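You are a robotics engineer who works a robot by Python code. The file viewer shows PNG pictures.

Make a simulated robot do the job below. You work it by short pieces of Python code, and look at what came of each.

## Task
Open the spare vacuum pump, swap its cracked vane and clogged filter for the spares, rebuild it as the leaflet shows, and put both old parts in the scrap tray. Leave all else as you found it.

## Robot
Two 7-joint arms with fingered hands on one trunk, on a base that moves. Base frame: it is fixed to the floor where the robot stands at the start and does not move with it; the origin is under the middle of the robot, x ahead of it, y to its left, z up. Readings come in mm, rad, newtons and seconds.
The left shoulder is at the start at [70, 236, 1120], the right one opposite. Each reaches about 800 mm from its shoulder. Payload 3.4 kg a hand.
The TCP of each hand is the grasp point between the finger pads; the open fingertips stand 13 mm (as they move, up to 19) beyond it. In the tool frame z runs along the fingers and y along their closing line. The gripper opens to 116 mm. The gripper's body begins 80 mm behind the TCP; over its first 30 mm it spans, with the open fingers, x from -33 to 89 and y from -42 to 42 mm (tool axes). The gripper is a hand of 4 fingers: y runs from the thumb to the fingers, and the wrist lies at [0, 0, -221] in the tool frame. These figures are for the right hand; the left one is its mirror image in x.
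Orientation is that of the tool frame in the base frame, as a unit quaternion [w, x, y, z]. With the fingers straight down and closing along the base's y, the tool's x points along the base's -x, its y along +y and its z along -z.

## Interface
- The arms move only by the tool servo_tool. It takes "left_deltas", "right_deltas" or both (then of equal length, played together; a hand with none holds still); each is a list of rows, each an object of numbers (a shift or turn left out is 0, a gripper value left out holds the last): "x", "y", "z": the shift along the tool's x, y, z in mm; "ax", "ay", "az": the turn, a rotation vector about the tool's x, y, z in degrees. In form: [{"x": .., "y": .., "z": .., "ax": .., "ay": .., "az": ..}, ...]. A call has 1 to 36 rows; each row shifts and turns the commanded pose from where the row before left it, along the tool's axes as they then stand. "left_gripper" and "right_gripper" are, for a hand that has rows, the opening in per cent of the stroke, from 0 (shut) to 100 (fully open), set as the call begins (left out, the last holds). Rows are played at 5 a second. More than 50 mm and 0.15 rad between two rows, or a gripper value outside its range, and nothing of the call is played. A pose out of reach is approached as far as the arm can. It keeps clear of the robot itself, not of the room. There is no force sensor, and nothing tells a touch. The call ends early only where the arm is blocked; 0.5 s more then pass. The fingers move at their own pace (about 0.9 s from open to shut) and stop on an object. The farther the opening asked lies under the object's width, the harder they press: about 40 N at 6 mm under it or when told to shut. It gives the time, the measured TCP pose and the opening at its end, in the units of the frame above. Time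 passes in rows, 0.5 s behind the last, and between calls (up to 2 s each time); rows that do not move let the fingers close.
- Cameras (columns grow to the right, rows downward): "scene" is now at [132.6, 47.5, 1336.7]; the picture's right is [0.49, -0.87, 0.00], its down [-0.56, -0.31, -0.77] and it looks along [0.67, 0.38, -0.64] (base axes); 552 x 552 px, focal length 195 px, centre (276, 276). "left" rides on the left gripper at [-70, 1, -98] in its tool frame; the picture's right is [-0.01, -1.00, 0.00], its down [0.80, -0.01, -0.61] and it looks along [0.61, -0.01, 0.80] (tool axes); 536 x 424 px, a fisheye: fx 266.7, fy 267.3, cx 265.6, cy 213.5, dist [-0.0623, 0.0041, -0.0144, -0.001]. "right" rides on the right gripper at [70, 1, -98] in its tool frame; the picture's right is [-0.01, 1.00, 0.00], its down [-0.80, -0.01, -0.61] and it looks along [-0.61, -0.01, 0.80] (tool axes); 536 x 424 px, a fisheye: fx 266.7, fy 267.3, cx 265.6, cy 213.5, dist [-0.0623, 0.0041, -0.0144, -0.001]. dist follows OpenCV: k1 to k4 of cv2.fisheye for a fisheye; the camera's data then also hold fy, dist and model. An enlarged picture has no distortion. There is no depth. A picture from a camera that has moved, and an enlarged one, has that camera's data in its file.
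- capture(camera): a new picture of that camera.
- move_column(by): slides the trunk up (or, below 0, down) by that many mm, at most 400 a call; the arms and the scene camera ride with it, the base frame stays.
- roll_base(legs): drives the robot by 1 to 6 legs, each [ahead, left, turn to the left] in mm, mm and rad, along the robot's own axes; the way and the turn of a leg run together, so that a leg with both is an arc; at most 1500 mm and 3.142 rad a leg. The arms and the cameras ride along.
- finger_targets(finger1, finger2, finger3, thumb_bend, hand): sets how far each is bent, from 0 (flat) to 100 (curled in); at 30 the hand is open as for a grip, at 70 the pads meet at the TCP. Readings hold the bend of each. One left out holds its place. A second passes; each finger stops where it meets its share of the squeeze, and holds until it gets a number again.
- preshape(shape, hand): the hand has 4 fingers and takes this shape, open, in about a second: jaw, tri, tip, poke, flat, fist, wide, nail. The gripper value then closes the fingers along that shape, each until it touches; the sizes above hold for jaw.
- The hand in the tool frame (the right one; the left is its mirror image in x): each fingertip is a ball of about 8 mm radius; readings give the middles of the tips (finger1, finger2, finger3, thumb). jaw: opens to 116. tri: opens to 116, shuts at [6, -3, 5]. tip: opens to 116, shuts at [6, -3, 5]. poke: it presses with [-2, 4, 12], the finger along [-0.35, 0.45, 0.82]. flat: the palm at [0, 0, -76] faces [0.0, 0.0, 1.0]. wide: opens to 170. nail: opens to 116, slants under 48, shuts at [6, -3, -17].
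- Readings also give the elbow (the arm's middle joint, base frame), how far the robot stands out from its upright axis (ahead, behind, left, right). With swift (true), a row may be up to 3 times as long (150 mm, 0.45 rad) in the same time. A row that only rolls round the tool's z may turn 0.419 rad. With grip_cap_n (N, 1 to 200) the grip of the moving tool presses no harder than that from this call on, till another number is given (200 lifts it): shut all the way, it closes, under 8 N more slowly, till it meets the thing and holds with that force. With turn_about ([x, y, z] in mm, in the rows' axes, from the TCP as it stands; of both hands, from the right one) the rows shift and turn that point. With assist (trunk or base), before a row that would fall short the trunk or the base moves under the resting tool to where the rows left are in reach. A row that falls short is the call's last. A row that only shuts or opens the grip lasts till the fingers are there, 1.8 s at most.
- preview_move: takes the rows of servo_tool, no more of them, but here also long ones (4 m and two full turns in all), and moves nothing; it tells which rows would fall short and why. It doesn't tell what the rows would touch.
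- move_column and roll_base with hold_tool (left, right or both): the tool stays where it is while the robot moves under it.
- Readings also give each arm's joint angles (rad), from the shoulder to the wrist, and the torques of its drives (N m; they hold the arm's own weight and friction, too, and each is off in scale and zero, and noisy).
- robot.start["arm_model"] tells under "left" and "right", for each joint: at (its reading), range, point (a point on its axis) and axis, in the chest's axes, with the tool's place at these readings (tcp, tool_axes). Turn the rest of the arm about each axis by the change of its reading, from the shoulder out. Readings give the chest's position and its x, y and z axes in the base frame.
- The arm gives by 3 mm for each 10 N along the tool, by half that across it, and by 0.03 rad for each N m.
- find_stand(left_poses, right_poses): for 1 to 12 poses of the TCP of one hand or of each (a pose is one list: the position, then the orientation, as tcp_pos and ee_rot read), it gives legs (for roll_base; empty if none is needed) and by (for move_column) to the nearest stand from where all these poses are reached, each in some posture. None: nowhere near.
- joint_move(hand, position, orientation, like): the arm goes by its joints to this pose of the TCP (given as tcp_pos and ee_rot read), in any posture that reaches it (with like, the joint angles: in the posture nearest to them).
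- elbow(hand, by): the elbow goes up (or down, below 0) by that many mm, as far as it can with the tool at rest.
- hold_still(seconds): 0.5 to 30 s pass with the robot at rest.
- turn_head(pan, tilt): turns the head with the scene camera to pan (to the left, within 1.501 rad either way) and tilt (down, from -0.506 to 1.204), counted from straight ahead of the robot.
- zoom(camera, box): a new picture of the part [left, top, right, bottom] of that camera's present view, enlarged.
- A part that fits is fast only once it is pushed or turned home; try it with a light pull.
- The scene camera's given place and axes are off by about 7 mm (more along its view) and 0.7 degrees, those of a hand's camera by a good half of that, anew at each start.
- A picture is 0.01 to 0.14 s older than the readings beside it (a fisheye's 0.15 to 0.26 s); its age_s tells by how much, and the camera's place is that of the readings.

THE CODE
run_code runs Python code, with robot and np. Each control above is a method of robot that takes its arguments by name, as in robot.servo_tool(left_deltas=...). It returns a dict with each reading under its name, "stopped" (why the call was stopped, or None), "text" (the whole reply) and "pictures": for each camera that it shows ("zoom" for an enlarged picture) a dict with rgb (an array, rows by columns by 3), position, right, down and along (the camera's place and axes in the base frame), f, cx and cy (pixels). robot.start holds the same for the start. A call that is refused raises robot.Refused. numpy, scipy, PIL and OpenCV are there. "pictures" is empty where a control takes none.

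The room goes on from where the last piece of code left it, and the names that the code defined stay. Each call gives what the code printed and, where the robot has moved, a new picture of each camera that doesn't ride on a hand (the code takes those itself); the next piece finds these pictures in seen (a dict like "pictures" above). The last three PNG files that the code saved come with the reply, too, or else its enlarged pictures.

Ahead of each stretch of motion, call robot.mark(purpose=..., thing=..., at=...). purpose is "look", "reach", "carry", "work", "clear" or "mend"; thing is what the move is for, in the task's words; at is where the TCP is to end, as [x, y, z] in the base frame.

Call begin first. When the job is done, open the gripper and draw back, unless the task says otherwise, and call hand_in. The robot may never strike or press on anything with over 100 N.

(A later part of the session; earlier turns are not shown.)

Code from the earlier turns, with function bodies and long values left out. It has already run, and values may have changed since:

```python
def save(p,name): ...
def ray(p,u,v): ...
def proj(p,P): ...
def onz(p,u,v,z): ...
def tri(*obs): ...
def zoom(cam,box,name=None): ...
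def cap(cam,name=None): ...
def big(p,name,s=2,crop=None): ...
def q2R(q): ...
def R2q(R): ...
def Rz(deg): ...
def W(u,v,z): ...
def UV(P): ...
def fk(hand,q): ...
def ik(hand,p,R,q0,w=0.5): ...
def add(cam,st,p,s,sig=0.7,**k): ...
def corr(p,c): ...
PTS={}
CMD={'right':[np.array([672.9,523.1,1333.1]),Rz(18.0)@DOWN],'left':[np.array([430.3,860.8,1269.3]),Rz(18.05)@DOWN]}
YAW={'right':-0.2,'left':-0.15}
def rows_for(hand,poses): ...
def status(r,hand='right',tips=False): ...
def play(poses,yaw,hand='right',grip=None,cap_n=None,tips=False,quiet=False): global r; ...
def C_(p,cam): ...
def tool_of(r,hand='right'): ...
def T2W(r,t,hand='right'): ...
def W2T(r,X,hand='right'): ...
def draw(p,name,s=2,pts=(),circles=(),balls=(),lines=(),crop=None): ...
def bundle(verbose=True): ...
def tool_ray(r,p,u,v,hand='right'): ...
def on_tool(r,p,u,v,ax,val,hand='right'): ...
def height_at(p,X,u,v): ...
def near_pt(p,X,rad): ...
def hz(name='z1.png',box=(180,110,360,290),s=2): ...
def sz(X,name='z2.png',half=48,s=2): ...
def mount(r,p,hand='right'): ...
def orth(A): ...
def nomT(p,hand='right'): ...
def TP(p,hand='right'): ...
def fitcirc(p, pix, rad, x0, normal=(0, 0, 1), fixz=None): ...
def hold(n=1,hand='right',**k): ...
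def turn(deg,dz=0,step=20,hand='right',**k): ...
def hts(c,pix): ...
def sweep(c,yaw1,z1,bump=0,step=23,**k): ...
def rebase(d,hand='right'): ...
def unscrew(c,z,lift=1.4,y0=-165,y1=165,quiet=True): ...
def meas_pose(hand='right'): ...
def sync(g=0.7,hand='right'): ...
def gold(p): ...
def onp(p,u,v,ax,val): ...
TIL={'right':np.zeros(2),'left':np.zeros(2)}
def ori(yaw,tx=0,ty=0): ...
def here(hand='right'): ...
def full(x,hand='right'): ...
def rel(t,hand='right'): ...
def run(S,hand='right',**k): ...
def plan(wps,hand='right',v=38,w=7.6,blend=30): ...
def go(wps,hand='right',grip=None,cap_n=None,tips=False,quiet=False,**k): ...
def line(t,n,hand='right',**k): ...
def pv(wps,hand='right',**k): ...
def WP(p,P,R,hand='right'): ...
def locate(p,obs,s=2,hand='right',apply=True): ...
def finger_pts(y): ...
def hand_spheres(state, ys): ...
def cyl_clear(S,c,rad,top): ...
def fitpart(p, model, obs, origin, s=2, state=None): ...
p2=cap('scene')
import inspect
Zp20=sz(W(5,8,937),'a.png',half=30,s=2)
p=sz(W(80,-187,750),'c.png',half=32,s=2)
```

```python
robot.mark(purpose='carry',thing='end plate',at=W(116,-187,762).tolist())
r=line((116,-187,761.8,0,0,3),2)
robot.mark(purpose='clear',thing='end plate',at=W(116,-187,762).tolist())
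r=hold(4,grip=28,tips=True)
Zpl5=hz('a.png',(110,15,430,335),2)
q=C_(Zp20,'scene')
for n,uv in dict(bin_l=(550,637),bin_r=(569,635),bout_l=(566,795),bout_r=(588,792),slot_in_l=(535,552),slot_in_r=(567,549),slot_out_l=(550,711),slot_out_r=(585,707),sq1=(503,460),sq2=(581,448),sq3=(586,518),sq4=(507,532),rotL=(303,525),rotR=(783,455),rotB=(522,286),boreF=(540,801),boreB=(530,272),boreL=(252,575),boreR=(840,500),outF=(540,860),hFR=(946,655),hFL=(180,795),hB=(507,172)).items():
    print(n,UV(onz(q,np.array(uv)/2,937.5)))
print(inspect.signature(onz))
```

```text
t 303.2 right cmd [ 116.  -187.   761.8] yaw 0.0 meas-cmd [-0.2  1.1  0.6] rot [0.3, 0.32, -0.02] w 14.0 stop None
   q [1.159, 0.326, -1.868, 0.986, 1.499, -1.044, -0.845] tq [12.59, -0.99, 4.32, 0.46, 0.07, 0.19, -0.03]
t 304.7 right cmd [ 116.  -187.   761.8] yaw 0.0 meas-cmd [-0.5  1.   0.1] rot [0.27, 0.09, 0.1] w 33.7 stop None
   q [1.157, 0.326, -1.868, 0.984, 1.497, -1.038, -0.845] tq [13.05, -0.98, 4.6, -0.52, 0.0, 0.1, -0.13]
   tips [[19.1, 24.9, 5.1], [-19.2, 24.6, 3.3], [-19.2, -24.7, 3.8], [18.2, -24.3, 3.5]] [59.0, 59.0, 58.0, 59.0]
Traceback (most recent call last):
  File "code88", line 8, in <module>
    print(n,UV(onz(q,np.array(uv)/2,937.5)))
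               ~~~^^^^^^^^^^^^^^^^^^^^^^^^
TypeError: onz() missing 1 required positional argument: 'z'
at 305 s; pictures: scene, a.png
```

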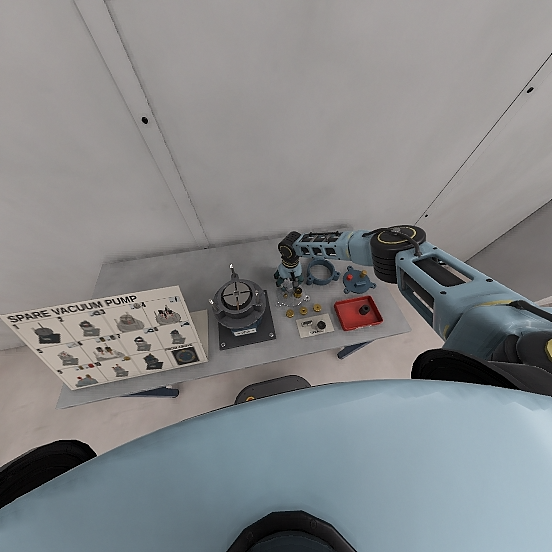

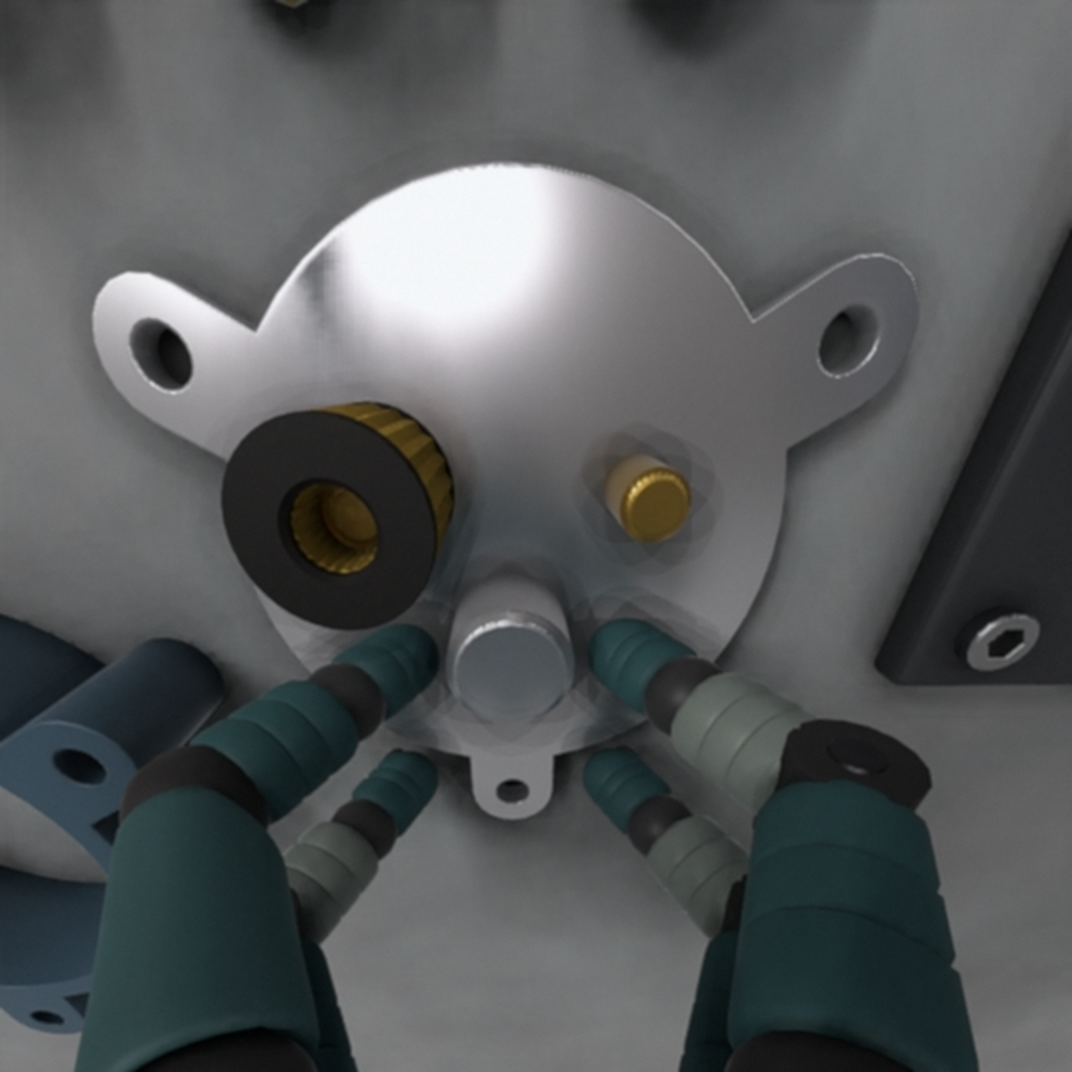

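```python
q=C_(Zp20,'scene')
OB=dict(bin_l=(550,637),bin_r=(569,635),bout_l=(566,795),bout_r=(588,792),slot_in_l=(535,552),slot_in_r=(567,549),slot_out_l=(550,711),slot_out_r=(585,707),sq1=(503,460),sq2=(581,448),sq3=(586,518),sq4=(507,532),rotL=(303,525),rotR=(783,455),rotB=(522,286),boreF=(540,801),boreB=(530,272),boreL=(252,575),boreR=(840,500),outF=(540,860),hFR=(946,655),hFL=(180,795),hB=(507,172))
for n,uv in OB.items():
    print(n,UV(onz(q,uv[0]/2,uv[1]/2,937.5)))
print(UV(q['position']))
```

```text
bin_l [ -8.7   9.8 937.5]
bin_r [ -9.    6.8 937.5]
bout_l [-35.8  10.2 937.5]
bout_r [-36.    6.8 937.5]
slot_in_l [  6.7  10.6 937.5]
slot_in_r [  6.2   5.5 937.5]
slot_out_l [-21.3  11.1 937.5]
slot_out_r [-21.8   5.7 937.5]
sq1 [ 24.4  14.  937.5]
sq2 [ 23.9   1.4 937.5]
sq3 [ 11.    2.  937.5]
sq4 [ 11.2  14.7 937.5]
rotL [ 19.3  46.7 937.5]
rotR [ 15.8 -30.7 937.5]
rotB [ 56.5   7.7 937.5]
boreF [-36.   14.2 937.5]
boreB [ 59.    6.1 937.5]
boreL [ 12.   55.3 937.5]
boreR [  5.7 -38.6 937.5]
outF [-45.5  15.2 937.5]
hFR [-24.8 -51.  937.5]
hFL [-23.4  68.4 937.5]
hB [ 79.6   8.  937.5]
[-266.2  -51.3 1458.4]
at 305 s; pictures: none, as the robot has not moved
```

```python
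for yy in (8,11,13):
    S=hand_spheres((-47.5,8,940,0,0,0),[yy]*4)
    print(yy,[round(cyl_clear(S,c,4,1003.7),1) for c in ((-23.6,-51.7),(-22.7,68.2))])
PLT=(116,-187,761.8,0,0,3)
robot.mark(purpose='clear',thing='end plate',at=W(114,-187,815).tolist())
r=go([(114,-187,815,0,0,1)],quiet=True)
robot.mark(purpose='reach',thing='cracked vane',at=W(-47.5,8,942).tolist())
r=go([(30,-160,1050,0,0,0),(-47.5,8,1055),(-47.5,8,985)],grip=6,blend=45,tips=True)
Zv0=hz('a.png',(110,15,430,335),2)
Zv0b=hz('b.png',(200,100,335,235),2)
p=sz(W(-20,8,960),'c.png',half=40)
```

```text
8 [np.float64(5.8), np.float64(6.5)]
11 [np.float64(4.4), np.float64(5.1)]
13 [np.float64(3.4), np.float64(4.2)]
t 309.3 right cmd [-47.5   8.  985. ] yaw 0.0 meas-cmd [ 1.3 -0.4  2.3] rot [0.24, 0.08, -0.14] w 8.0 stop None
   q [1.606, 0.15, -1.778, 1.827, 1.552, -1.361, 0.108] tq [10.66, -0.07, 5.9, -0.2, -0.1, 0.21, -0.08]
   tips [[18.7, 10.7, 3.3], [-19.1, 12.4, 4.1], [-18.4, -10.5, 5.1], [18.4, -11.8, 3.4]] [68.0, 68.0, 68.0, 67.0]
at 309 s; pictures: scene, a.png, b.png, c.png
```

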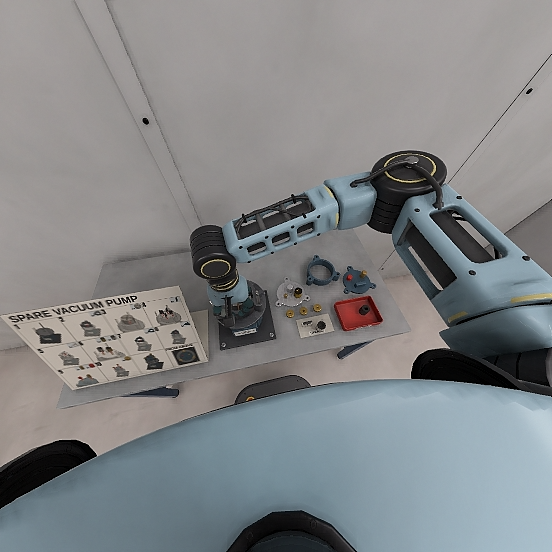

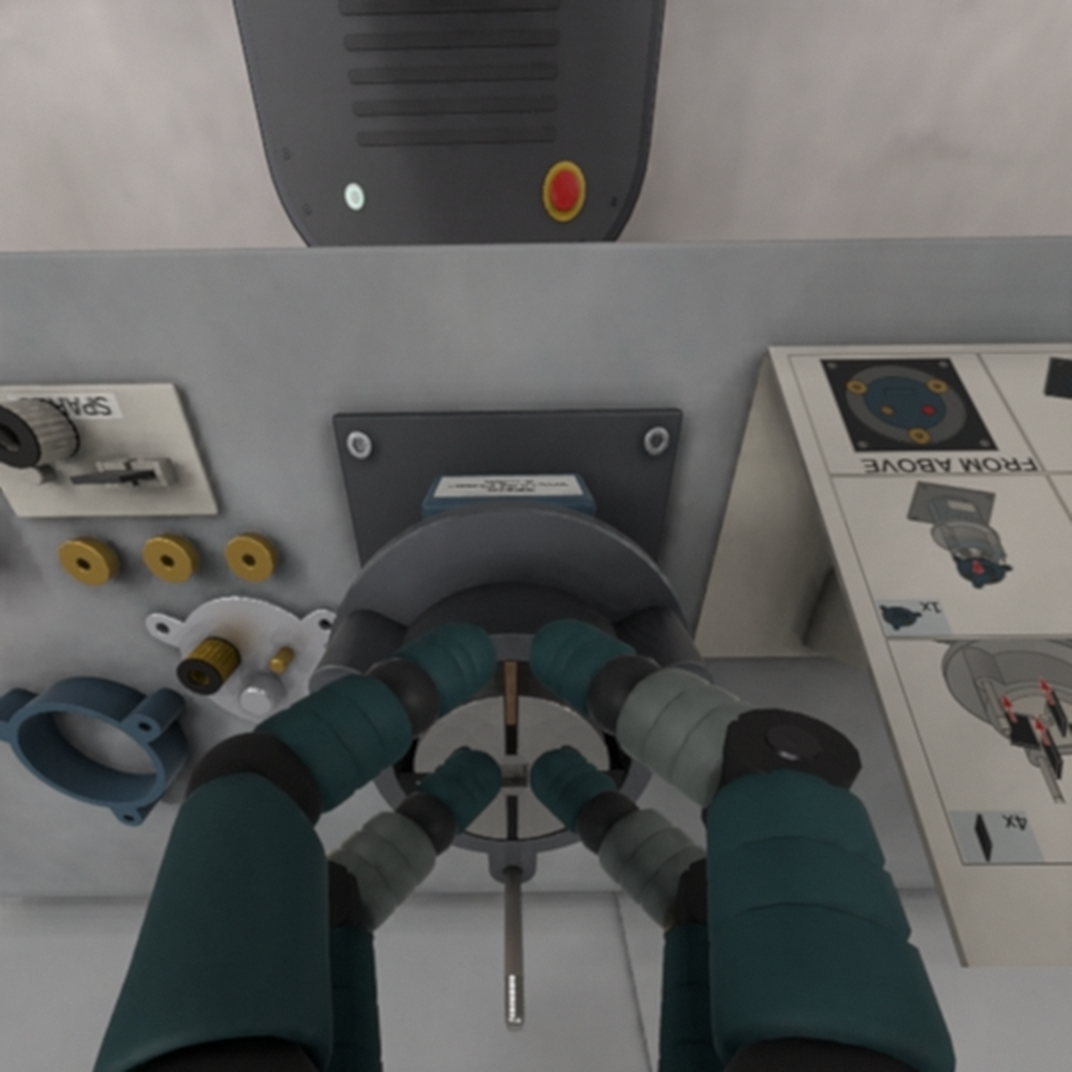

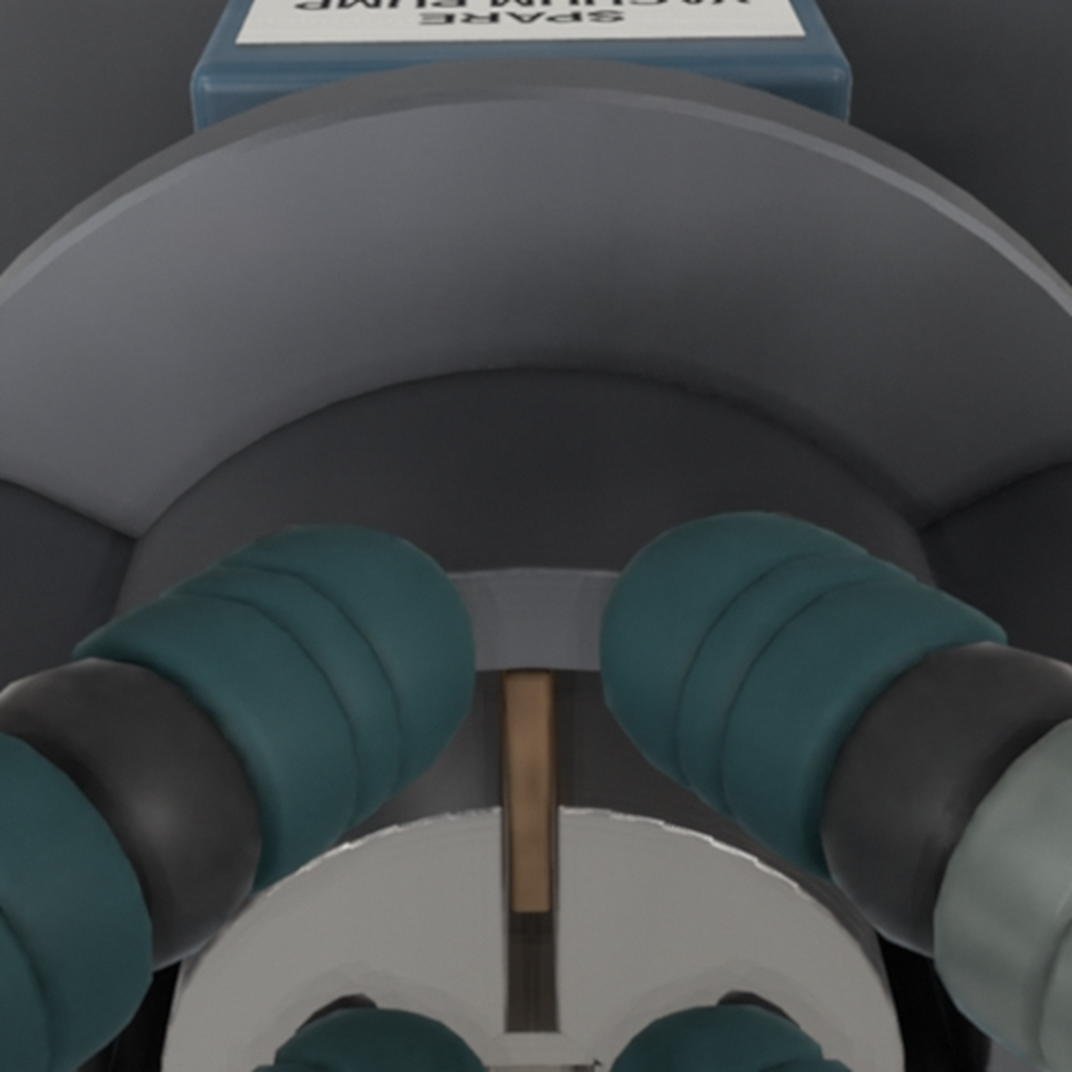

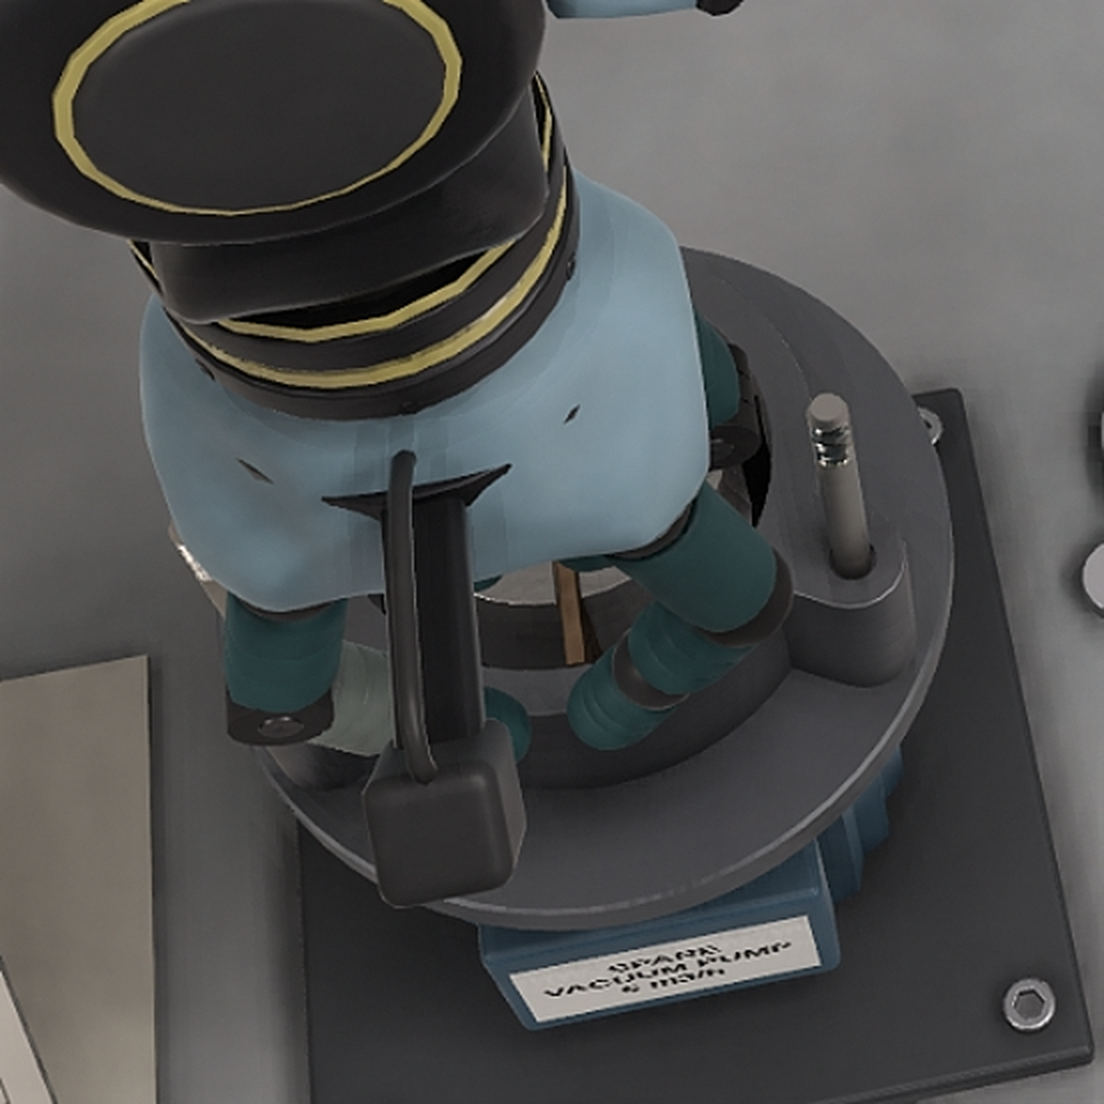

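```python
Zv0c=hz('a.png',(240,170,295,225),2)
qv,P,R=locate(Zv0,dict(bFR=(358,444),bFL=(657,440),sB=(515,1023),cBL=(217,513),cFL=(173,384)),apply=False)
Zv0d=hz('b.png',(235,215,300,280),2)
p=zoom('scene',[225,280,257,312]); 
q=C_(Zp20,'scene'); qb=WP(Zv0b,P,R)
for n,a,b in (('bin_l',(550,637),(550,911)),('bin_r',(569,635),(513,911)),('slot_in_l',(535,552),(559,1032)),('slot_in_r',(567,549),(505,1032)),('slot_out_l',(550,711),(560,808)),('slot_out_r',(585,707),(501,808))):
    X,e=tri((q,a[0]/2,a[1]/2),(qb,b[0]/2,b[1]/2)); print(n,UV(X),e, UV(onz(qb,b[0]/2,b[1]/2,937.5)))
for n,b in dict(boreF=(530,669),outF=(530,568),vl=(553,672),vr=(505,672)).items(): print(n,UV(onz(qb,b[0]/2,b[1]/2,937.5)))
```

```text
located [-46.4   8.9 988.8] vs cmd [1.1 0.9 3.8] vs reading [0.  0.2 2. ] rot [0.22, 0.01, -0.2] res [ 0.5 -0.1 -0.1  0.1 -0.3  1.1  0.5 -0.3 -0.3 -0.4]
bin_l [ -8.2  10.  936.5] [0.1, 0.1] [ -8.9  10.1 937.5]
bin_r [ -9.3   6.7 938.1] [0.1, 0.1] [ -9.    6.5 937.5]
slot_in_l [  7.   10.8 937. ] [0.1, 0.1] [  6.6  10.9 937.5]
slot_in_r [  5.7   5.4 938.4] [0.0, 0.0] [  6.5   5.4 937.5]
slot_out_l [-22.1  11.  939.2] [0.1, 0.1] [-20.9  11.1 937.5]
slot_out_r [-22.9   5.6 940.1] [0.2, 0.2] [-21.    5.7 937.5]
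boreF [-35.7   8.5 937.5]
outF [-45.5   8.7 937.5]
vl [-35.3  10.5 937.5]
vr [-35.4   6.3 937.5]
at 309 s; pictures: a.png, b.png
```

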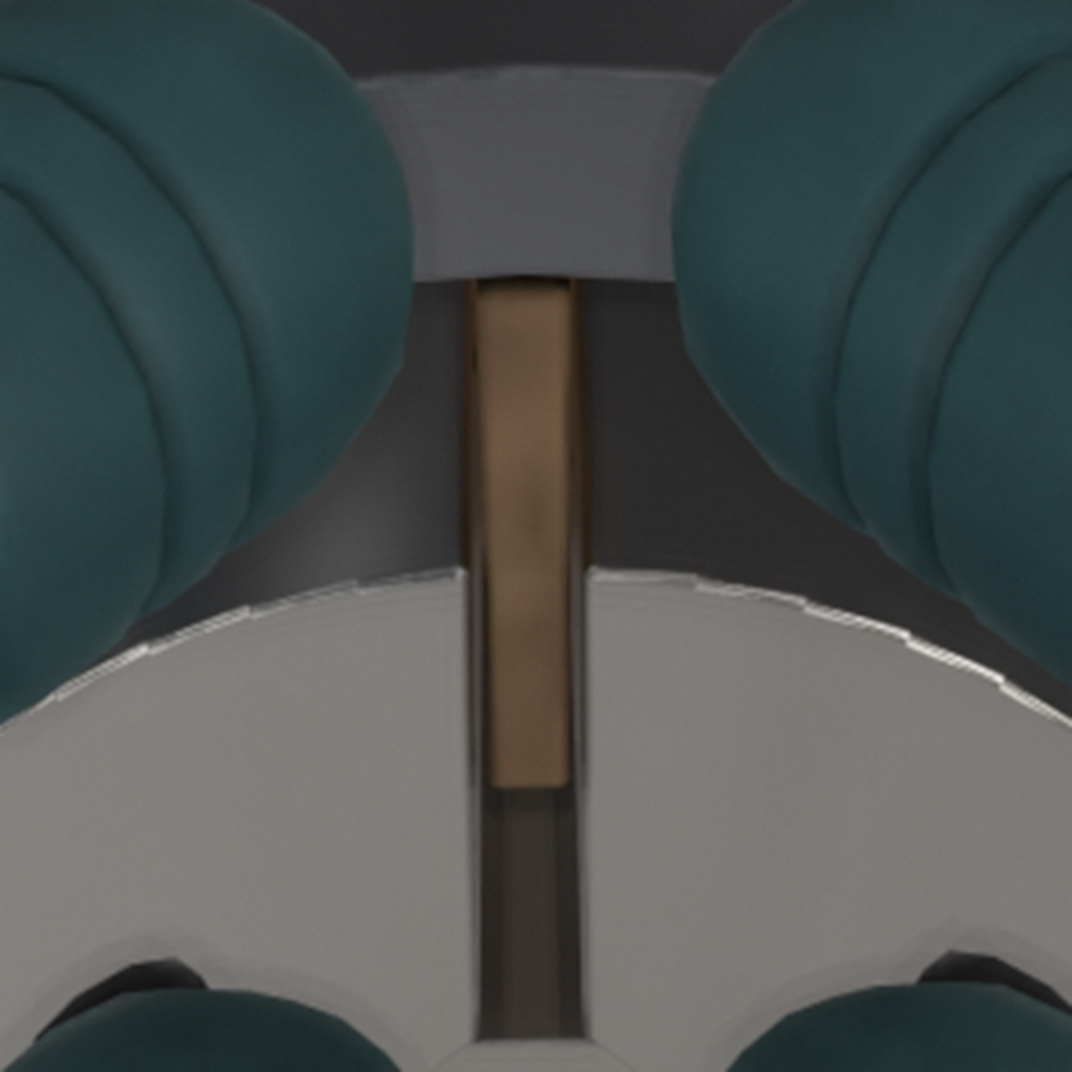

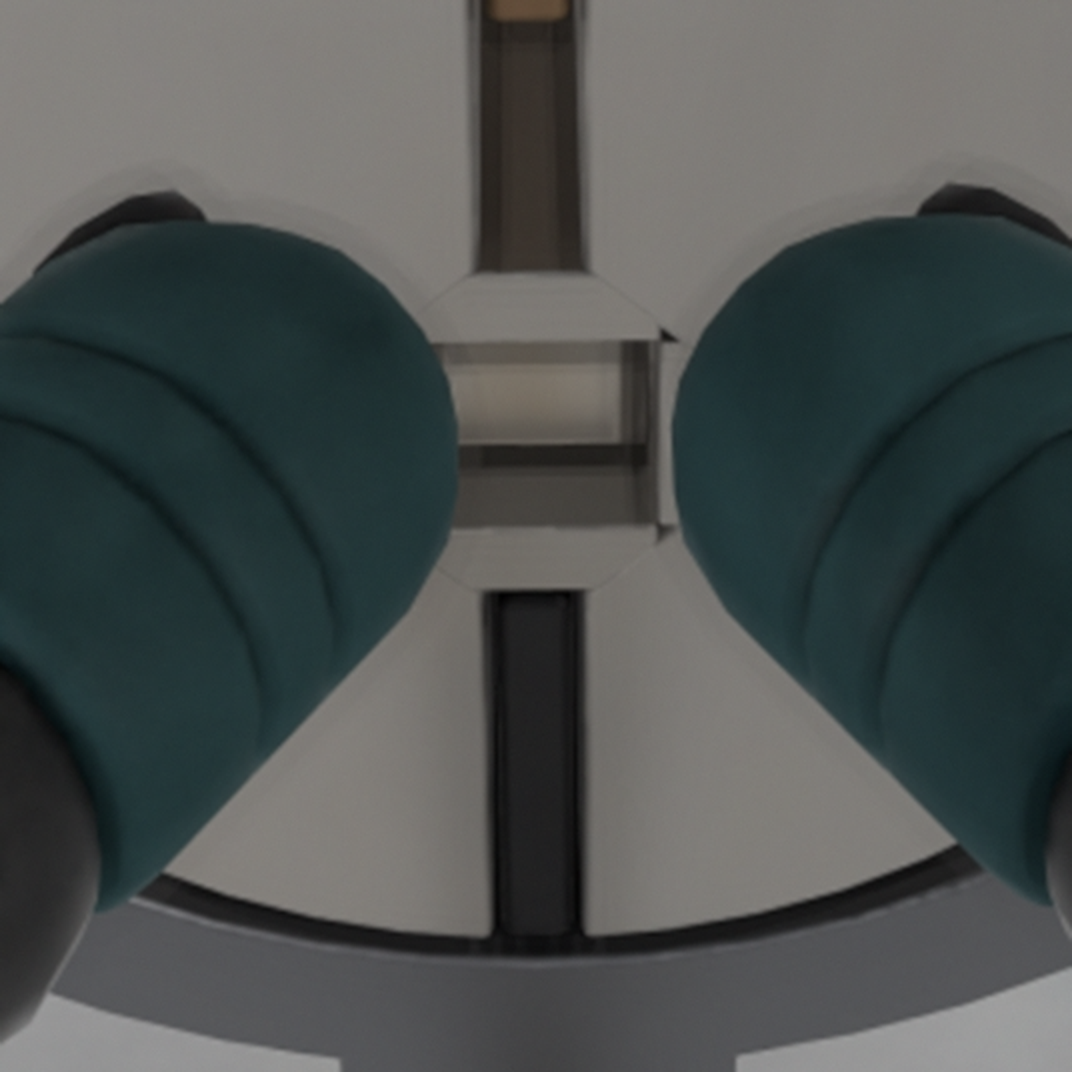

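```python
r=go([(-46.8,7.8,949)],v=20,tips=True)
Zv1=hz('a.png',(110,15,430,335),2)
Zv1b=hz('b.png',(225,180,310,265),2)
```

```text
t 310.2 right cmd [-46.8   7.8 949. ] yaw 0.0 meas-cmd [1.5 1.7 0.8] rot [0.24, 0.08, -0.14] w 8.0 stop None
   q [1.541, 0.131, -1.838, 1.789, 1.48, -1.309, 0.105] tq [10.95, -0.79, 5.79, 0.27, -0.16, 0.25, -0.02]
   tips [[18.7, 10.7, 3.3], [-19.1, 12.4, 4.1], [-18.4, -10.5, 5.1], [18.4, -11.8, 3.4]] [68.0, 68.0, 68.0, 67.0]
at 310 s; pictures: scene, a.png, b.png
```

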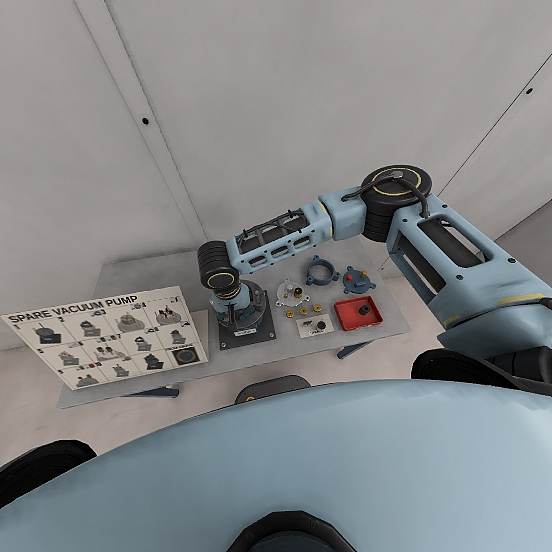

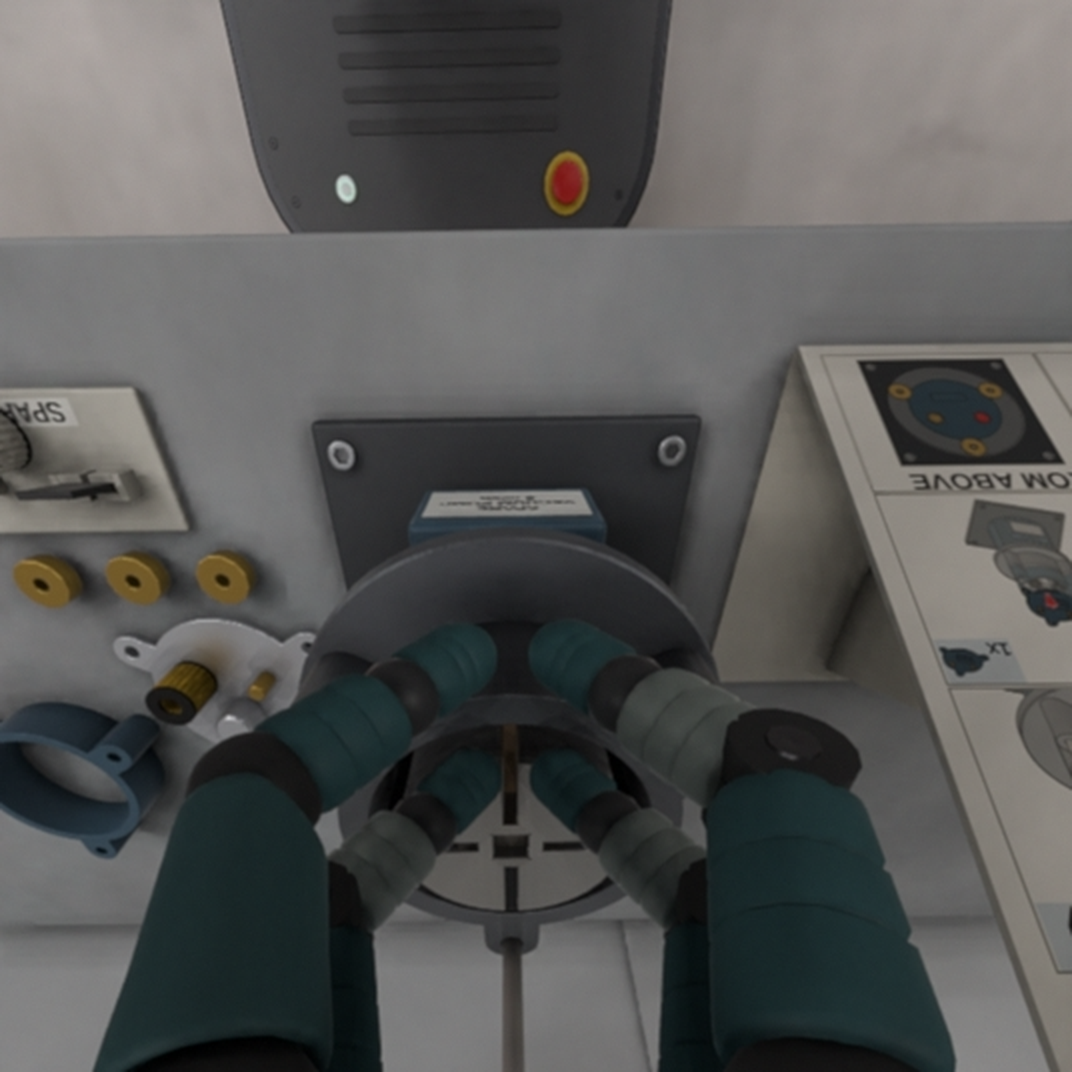

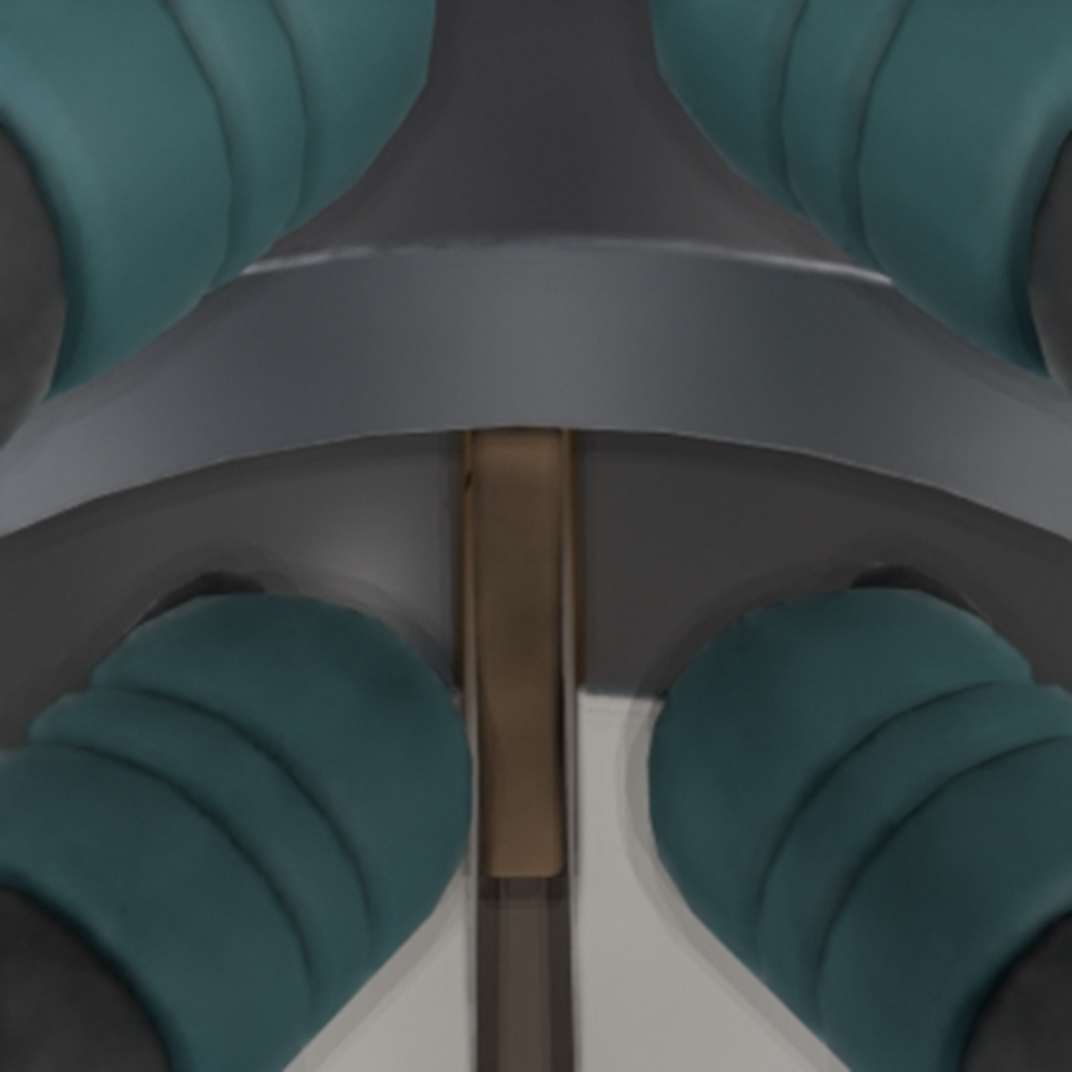

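```python
PTS['slotF']=W(6.5,8.15,937.5); PTS['vin']=W(-8.9,8.3,937.3); PTS['boreF']=W(-35.75,8.4,937.5)
qv,P,R=locate(Zv1,dict(bFR=(341,455),bFL=(671,451),cBL=(189,529),cFL=(135,388),slotF=(511,823),vin=(511,793),boreF=(511,726)),apply=False)
qb=WP(Zv1b,P,R)
for n,b in dict(boreF=(520,427),outF=(520,237),vin=(524,877),slotL=(580,692),slotR=(460,690)).items(): print(n,UV(onz(qb,b[0]/2,b[1]/2,937.5)))
balls=[(P+R@np.array([-19,s*11.5,4.3]),7.5) for s in (1,-1)]
print([UV(b[0]) for b in balls])
draw(qb,'a.png',2,balls=balls)
```

```text
located [-45.9   9.2 953. ] vs cmd [0.9 1.4 4. ] vs reading [-0.1  0.2  3.3] rot [0.24, 0.07, -0.23] res [ 0.6 -0.1  1.  -0.3 -0.  -0.  -0.8 -0.2  0.1  2.   0.  -0.  -0.5 -0.7]
boreF [-36.1   8.2 937.5]
outF [-45.8   8.4 937.5]
vin [ -9.4   8.  937.5]
slotL [-21.1  10.7 937.5]
slotR [-21.3   5.3 937.5]
[array([-26.8,  20.7, 948.8]), array([-26.9,  -2.3, 948.7])]
at 310 s; pictures: a.png
```

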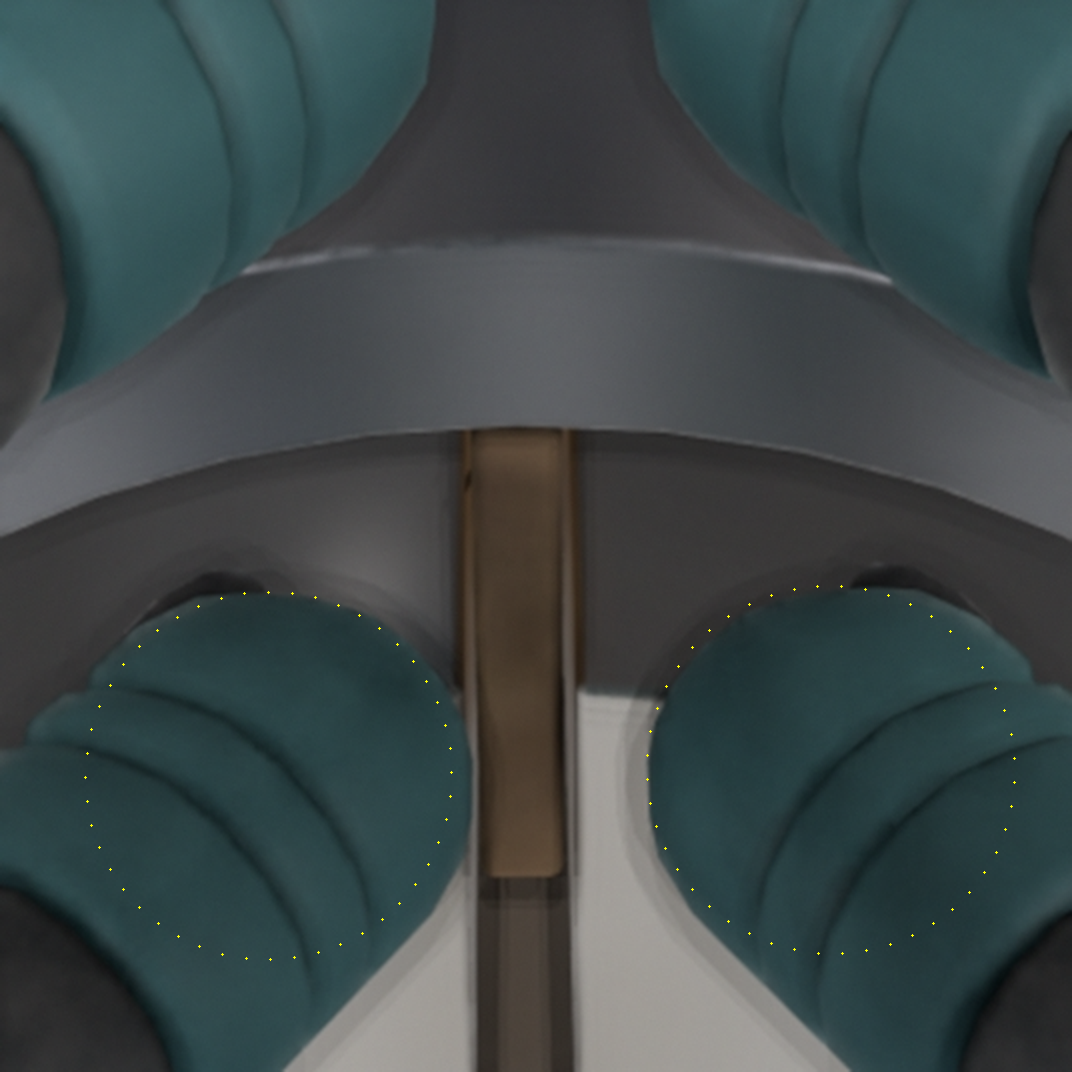

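```python
r=run([(-47.3,6.6,947,0,0,0),(-47.4,6.4,944,0,0,0),(-47.4,6.4,941,0,0,0),(-47.4,6.4,938,0,0,0),(-47.4,6.4,936,0,0,0),(-47.4,6.4,934.5,0,0,0)],tips=True)
Zv2=hz('a.png',(110,15,430,335),2)
Zv2b=hz('b.png',(225,190,310,275),2)
```

```text
t 312.0 right cmd [-47.4   6.4 934.5] yaw 0.0 meas-cmd [3.  0.5 1.7] rot [0.21, -0.15, -0.14] w 8.0 stop None
   q [1.518, 0.133, -1.861, 1.784, 1.447, -1.288, 0.106] tq [8.24, -2.53, 4.39, 1.6, 0.86, 0.08, -0.03]
   tips [[18.7, 10.7, 3.3], [-18.9, 10.4, 4.1], [-19.2, -10.0, 4.6], [18.4, -11.8, 3.4]] [68.0, 68.0, 69.0, 67.0]
at 312 s; pictures: scene, a.png, b.png
```

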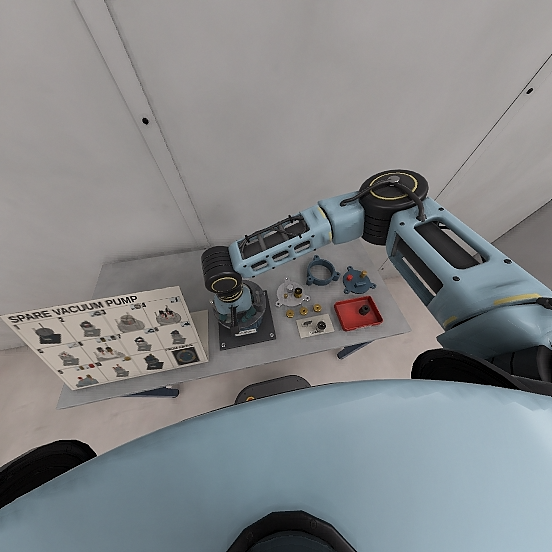

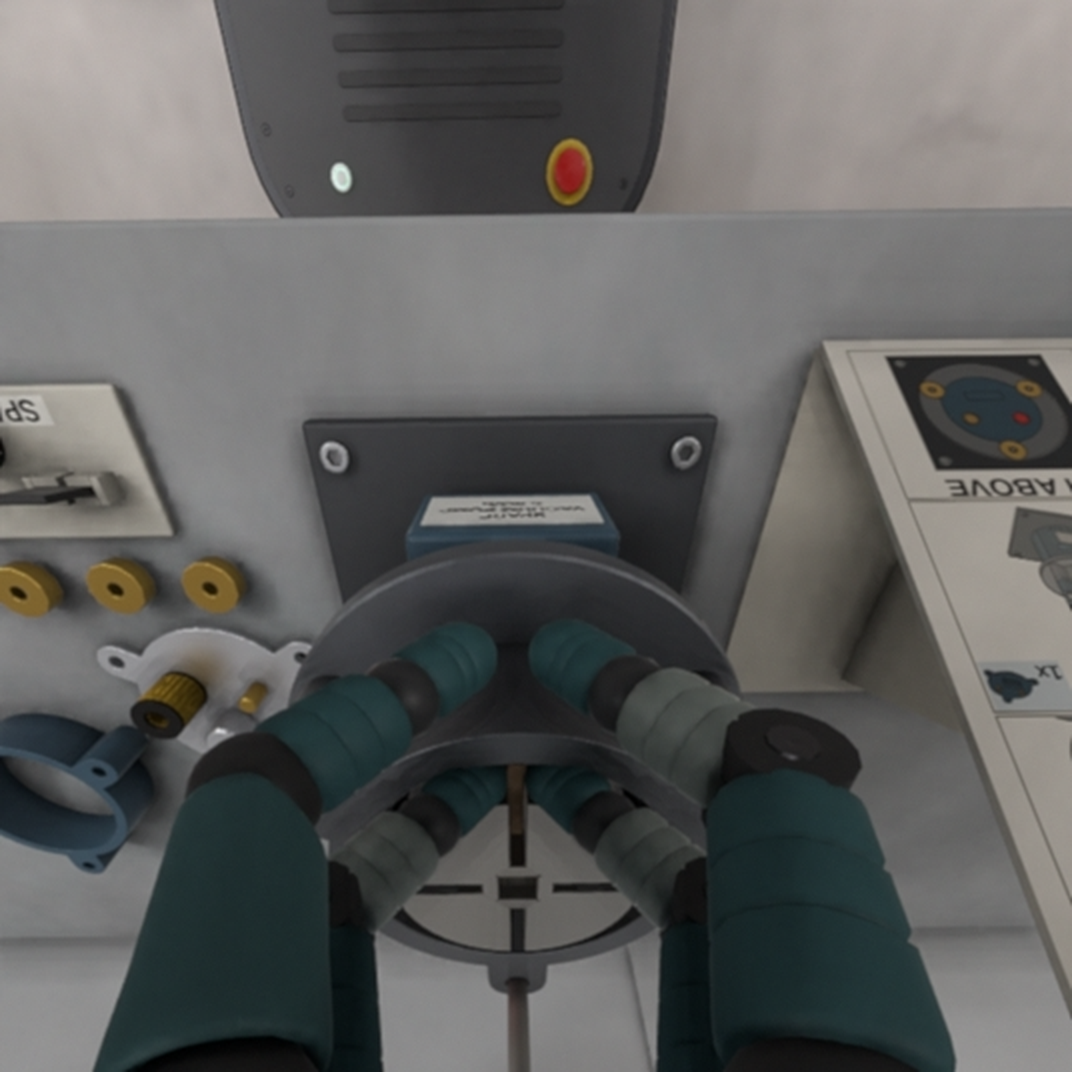

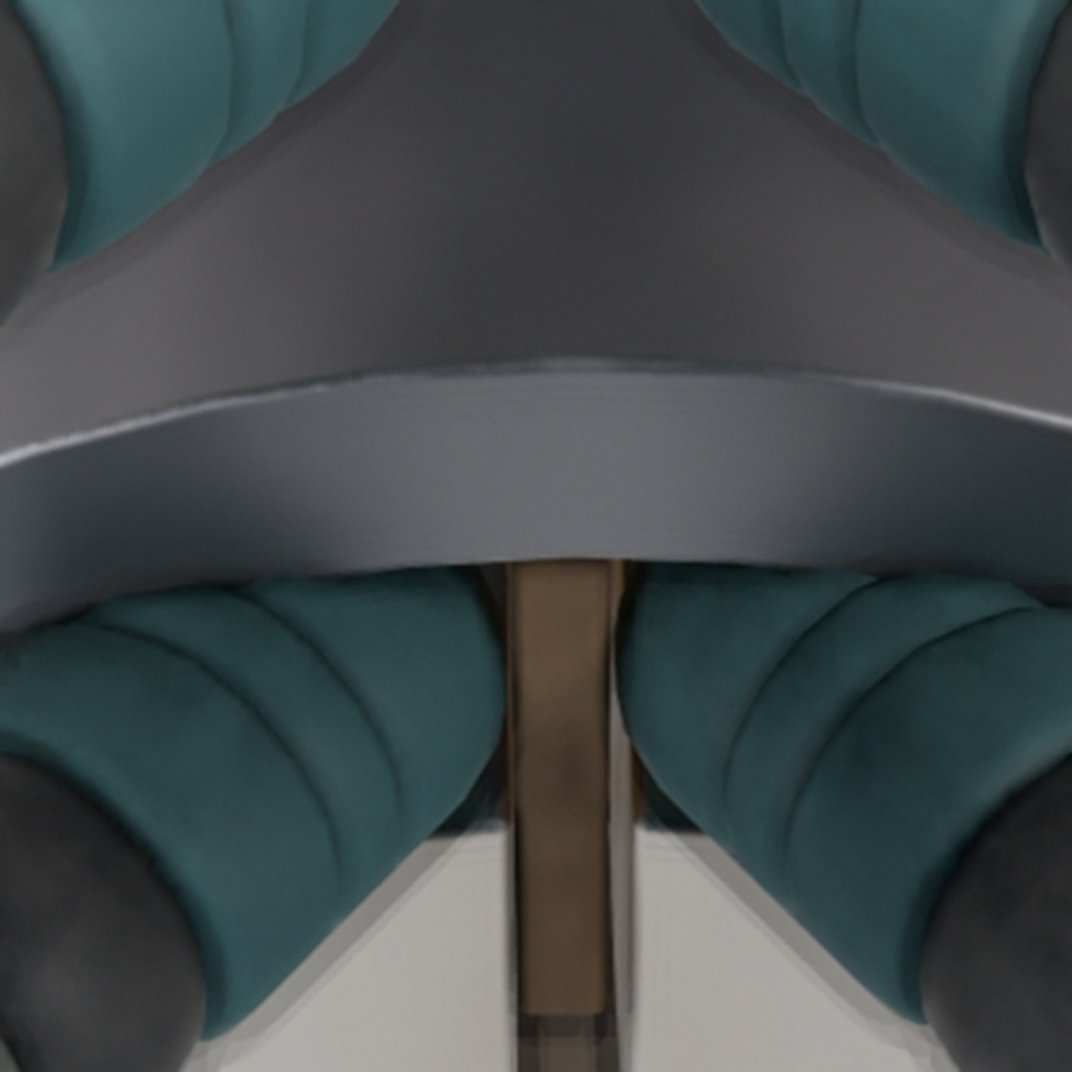

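```python
qv,P,R=locate(Zv2,dict(bFR=(334,457),bFL=(686,453),cBL=(174,535),cFL=(114,384),slotF=(517,867),vin=(516,834),boreF=(516,765)),apply=False)
robot.mark(purpose='work',thing='cracked vane',at=W(-46.5,6.5,955).tolist())
r=hold(6,grip=0,cap_n=14,tips=True)
Zv3b=hz('a.png',(225,190,310,275),2)
r=run([(-47.2,6.4,936.5,0,0,0),(-47,6.4,939,0,0,0),(-46.8,6.5,942,0,0,0),(-46.6,6.5,946,0,0,0),(-46.6,6.5,950,0,0,0),(-46.6,6.5,953,0,0,0)],tips=True)
Zv4b=hz('b.png',(225,190,310,275),2)
Zv4=hz('c.png',(110,15,430,335),2)
```

```text
located [-45.    7.8 935.9] vs cmd [2.4 1.4 1.4] vs reading [-0.5  1.1 -0.3] rot [0.22, -0.22, -0.15] res [ 0.6 -0.1  0.1 -0.1  0.3 -0.4 -0.6  0.6 -0.4  0.5  0.3 -0.1  0.2 -0.6]
t 313.5 right cmd [-47.4   6.4 934.5] yaw 0.0 meas-cmd [ 2.5  0.6 -0.5] rot [0.23, -0.04, -0.14] w 1.8 stop None
   q [1.517, 0.133, -1.862, 1.782, 1.445, -1.285, 0.106] tq [9.33, -2.55, 5.39, 1.46, 0.69, 0.08, -0.07]
   tips [[19.5, 4.9, 2.8], [-18.7, 8.1, 3.8], [-18.8, -7.8, 3.9], [18.3, -5.8, 2.6]] [72.0, 70.0, 71.0, 74.0]
t 315.2 right cmd [-46.6   6.5 953. ] yaw 0.0 meas-cmd [ 0.4  1.8 -0.5] rot [0.23, -0.04, -0.14] w 1.8 stop None
   q [1.541, 0.14, -1.827, 1.799, 1.478, -1.318, 0.106] tq [11.08, -1.33, 6.87, -0.06, -0.04, 0.19, -0.1]
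   tips [[19.5, 4.9, 2.8], [-18.7, 8.1, 3.8], [-18.8, -7.8, 3.9], [18.3, -5.8, 2.6]] [72.0, 70.0, 71.0, 74.0]
at 315 s; pictures: scene, a.png, b.png, c.png
```

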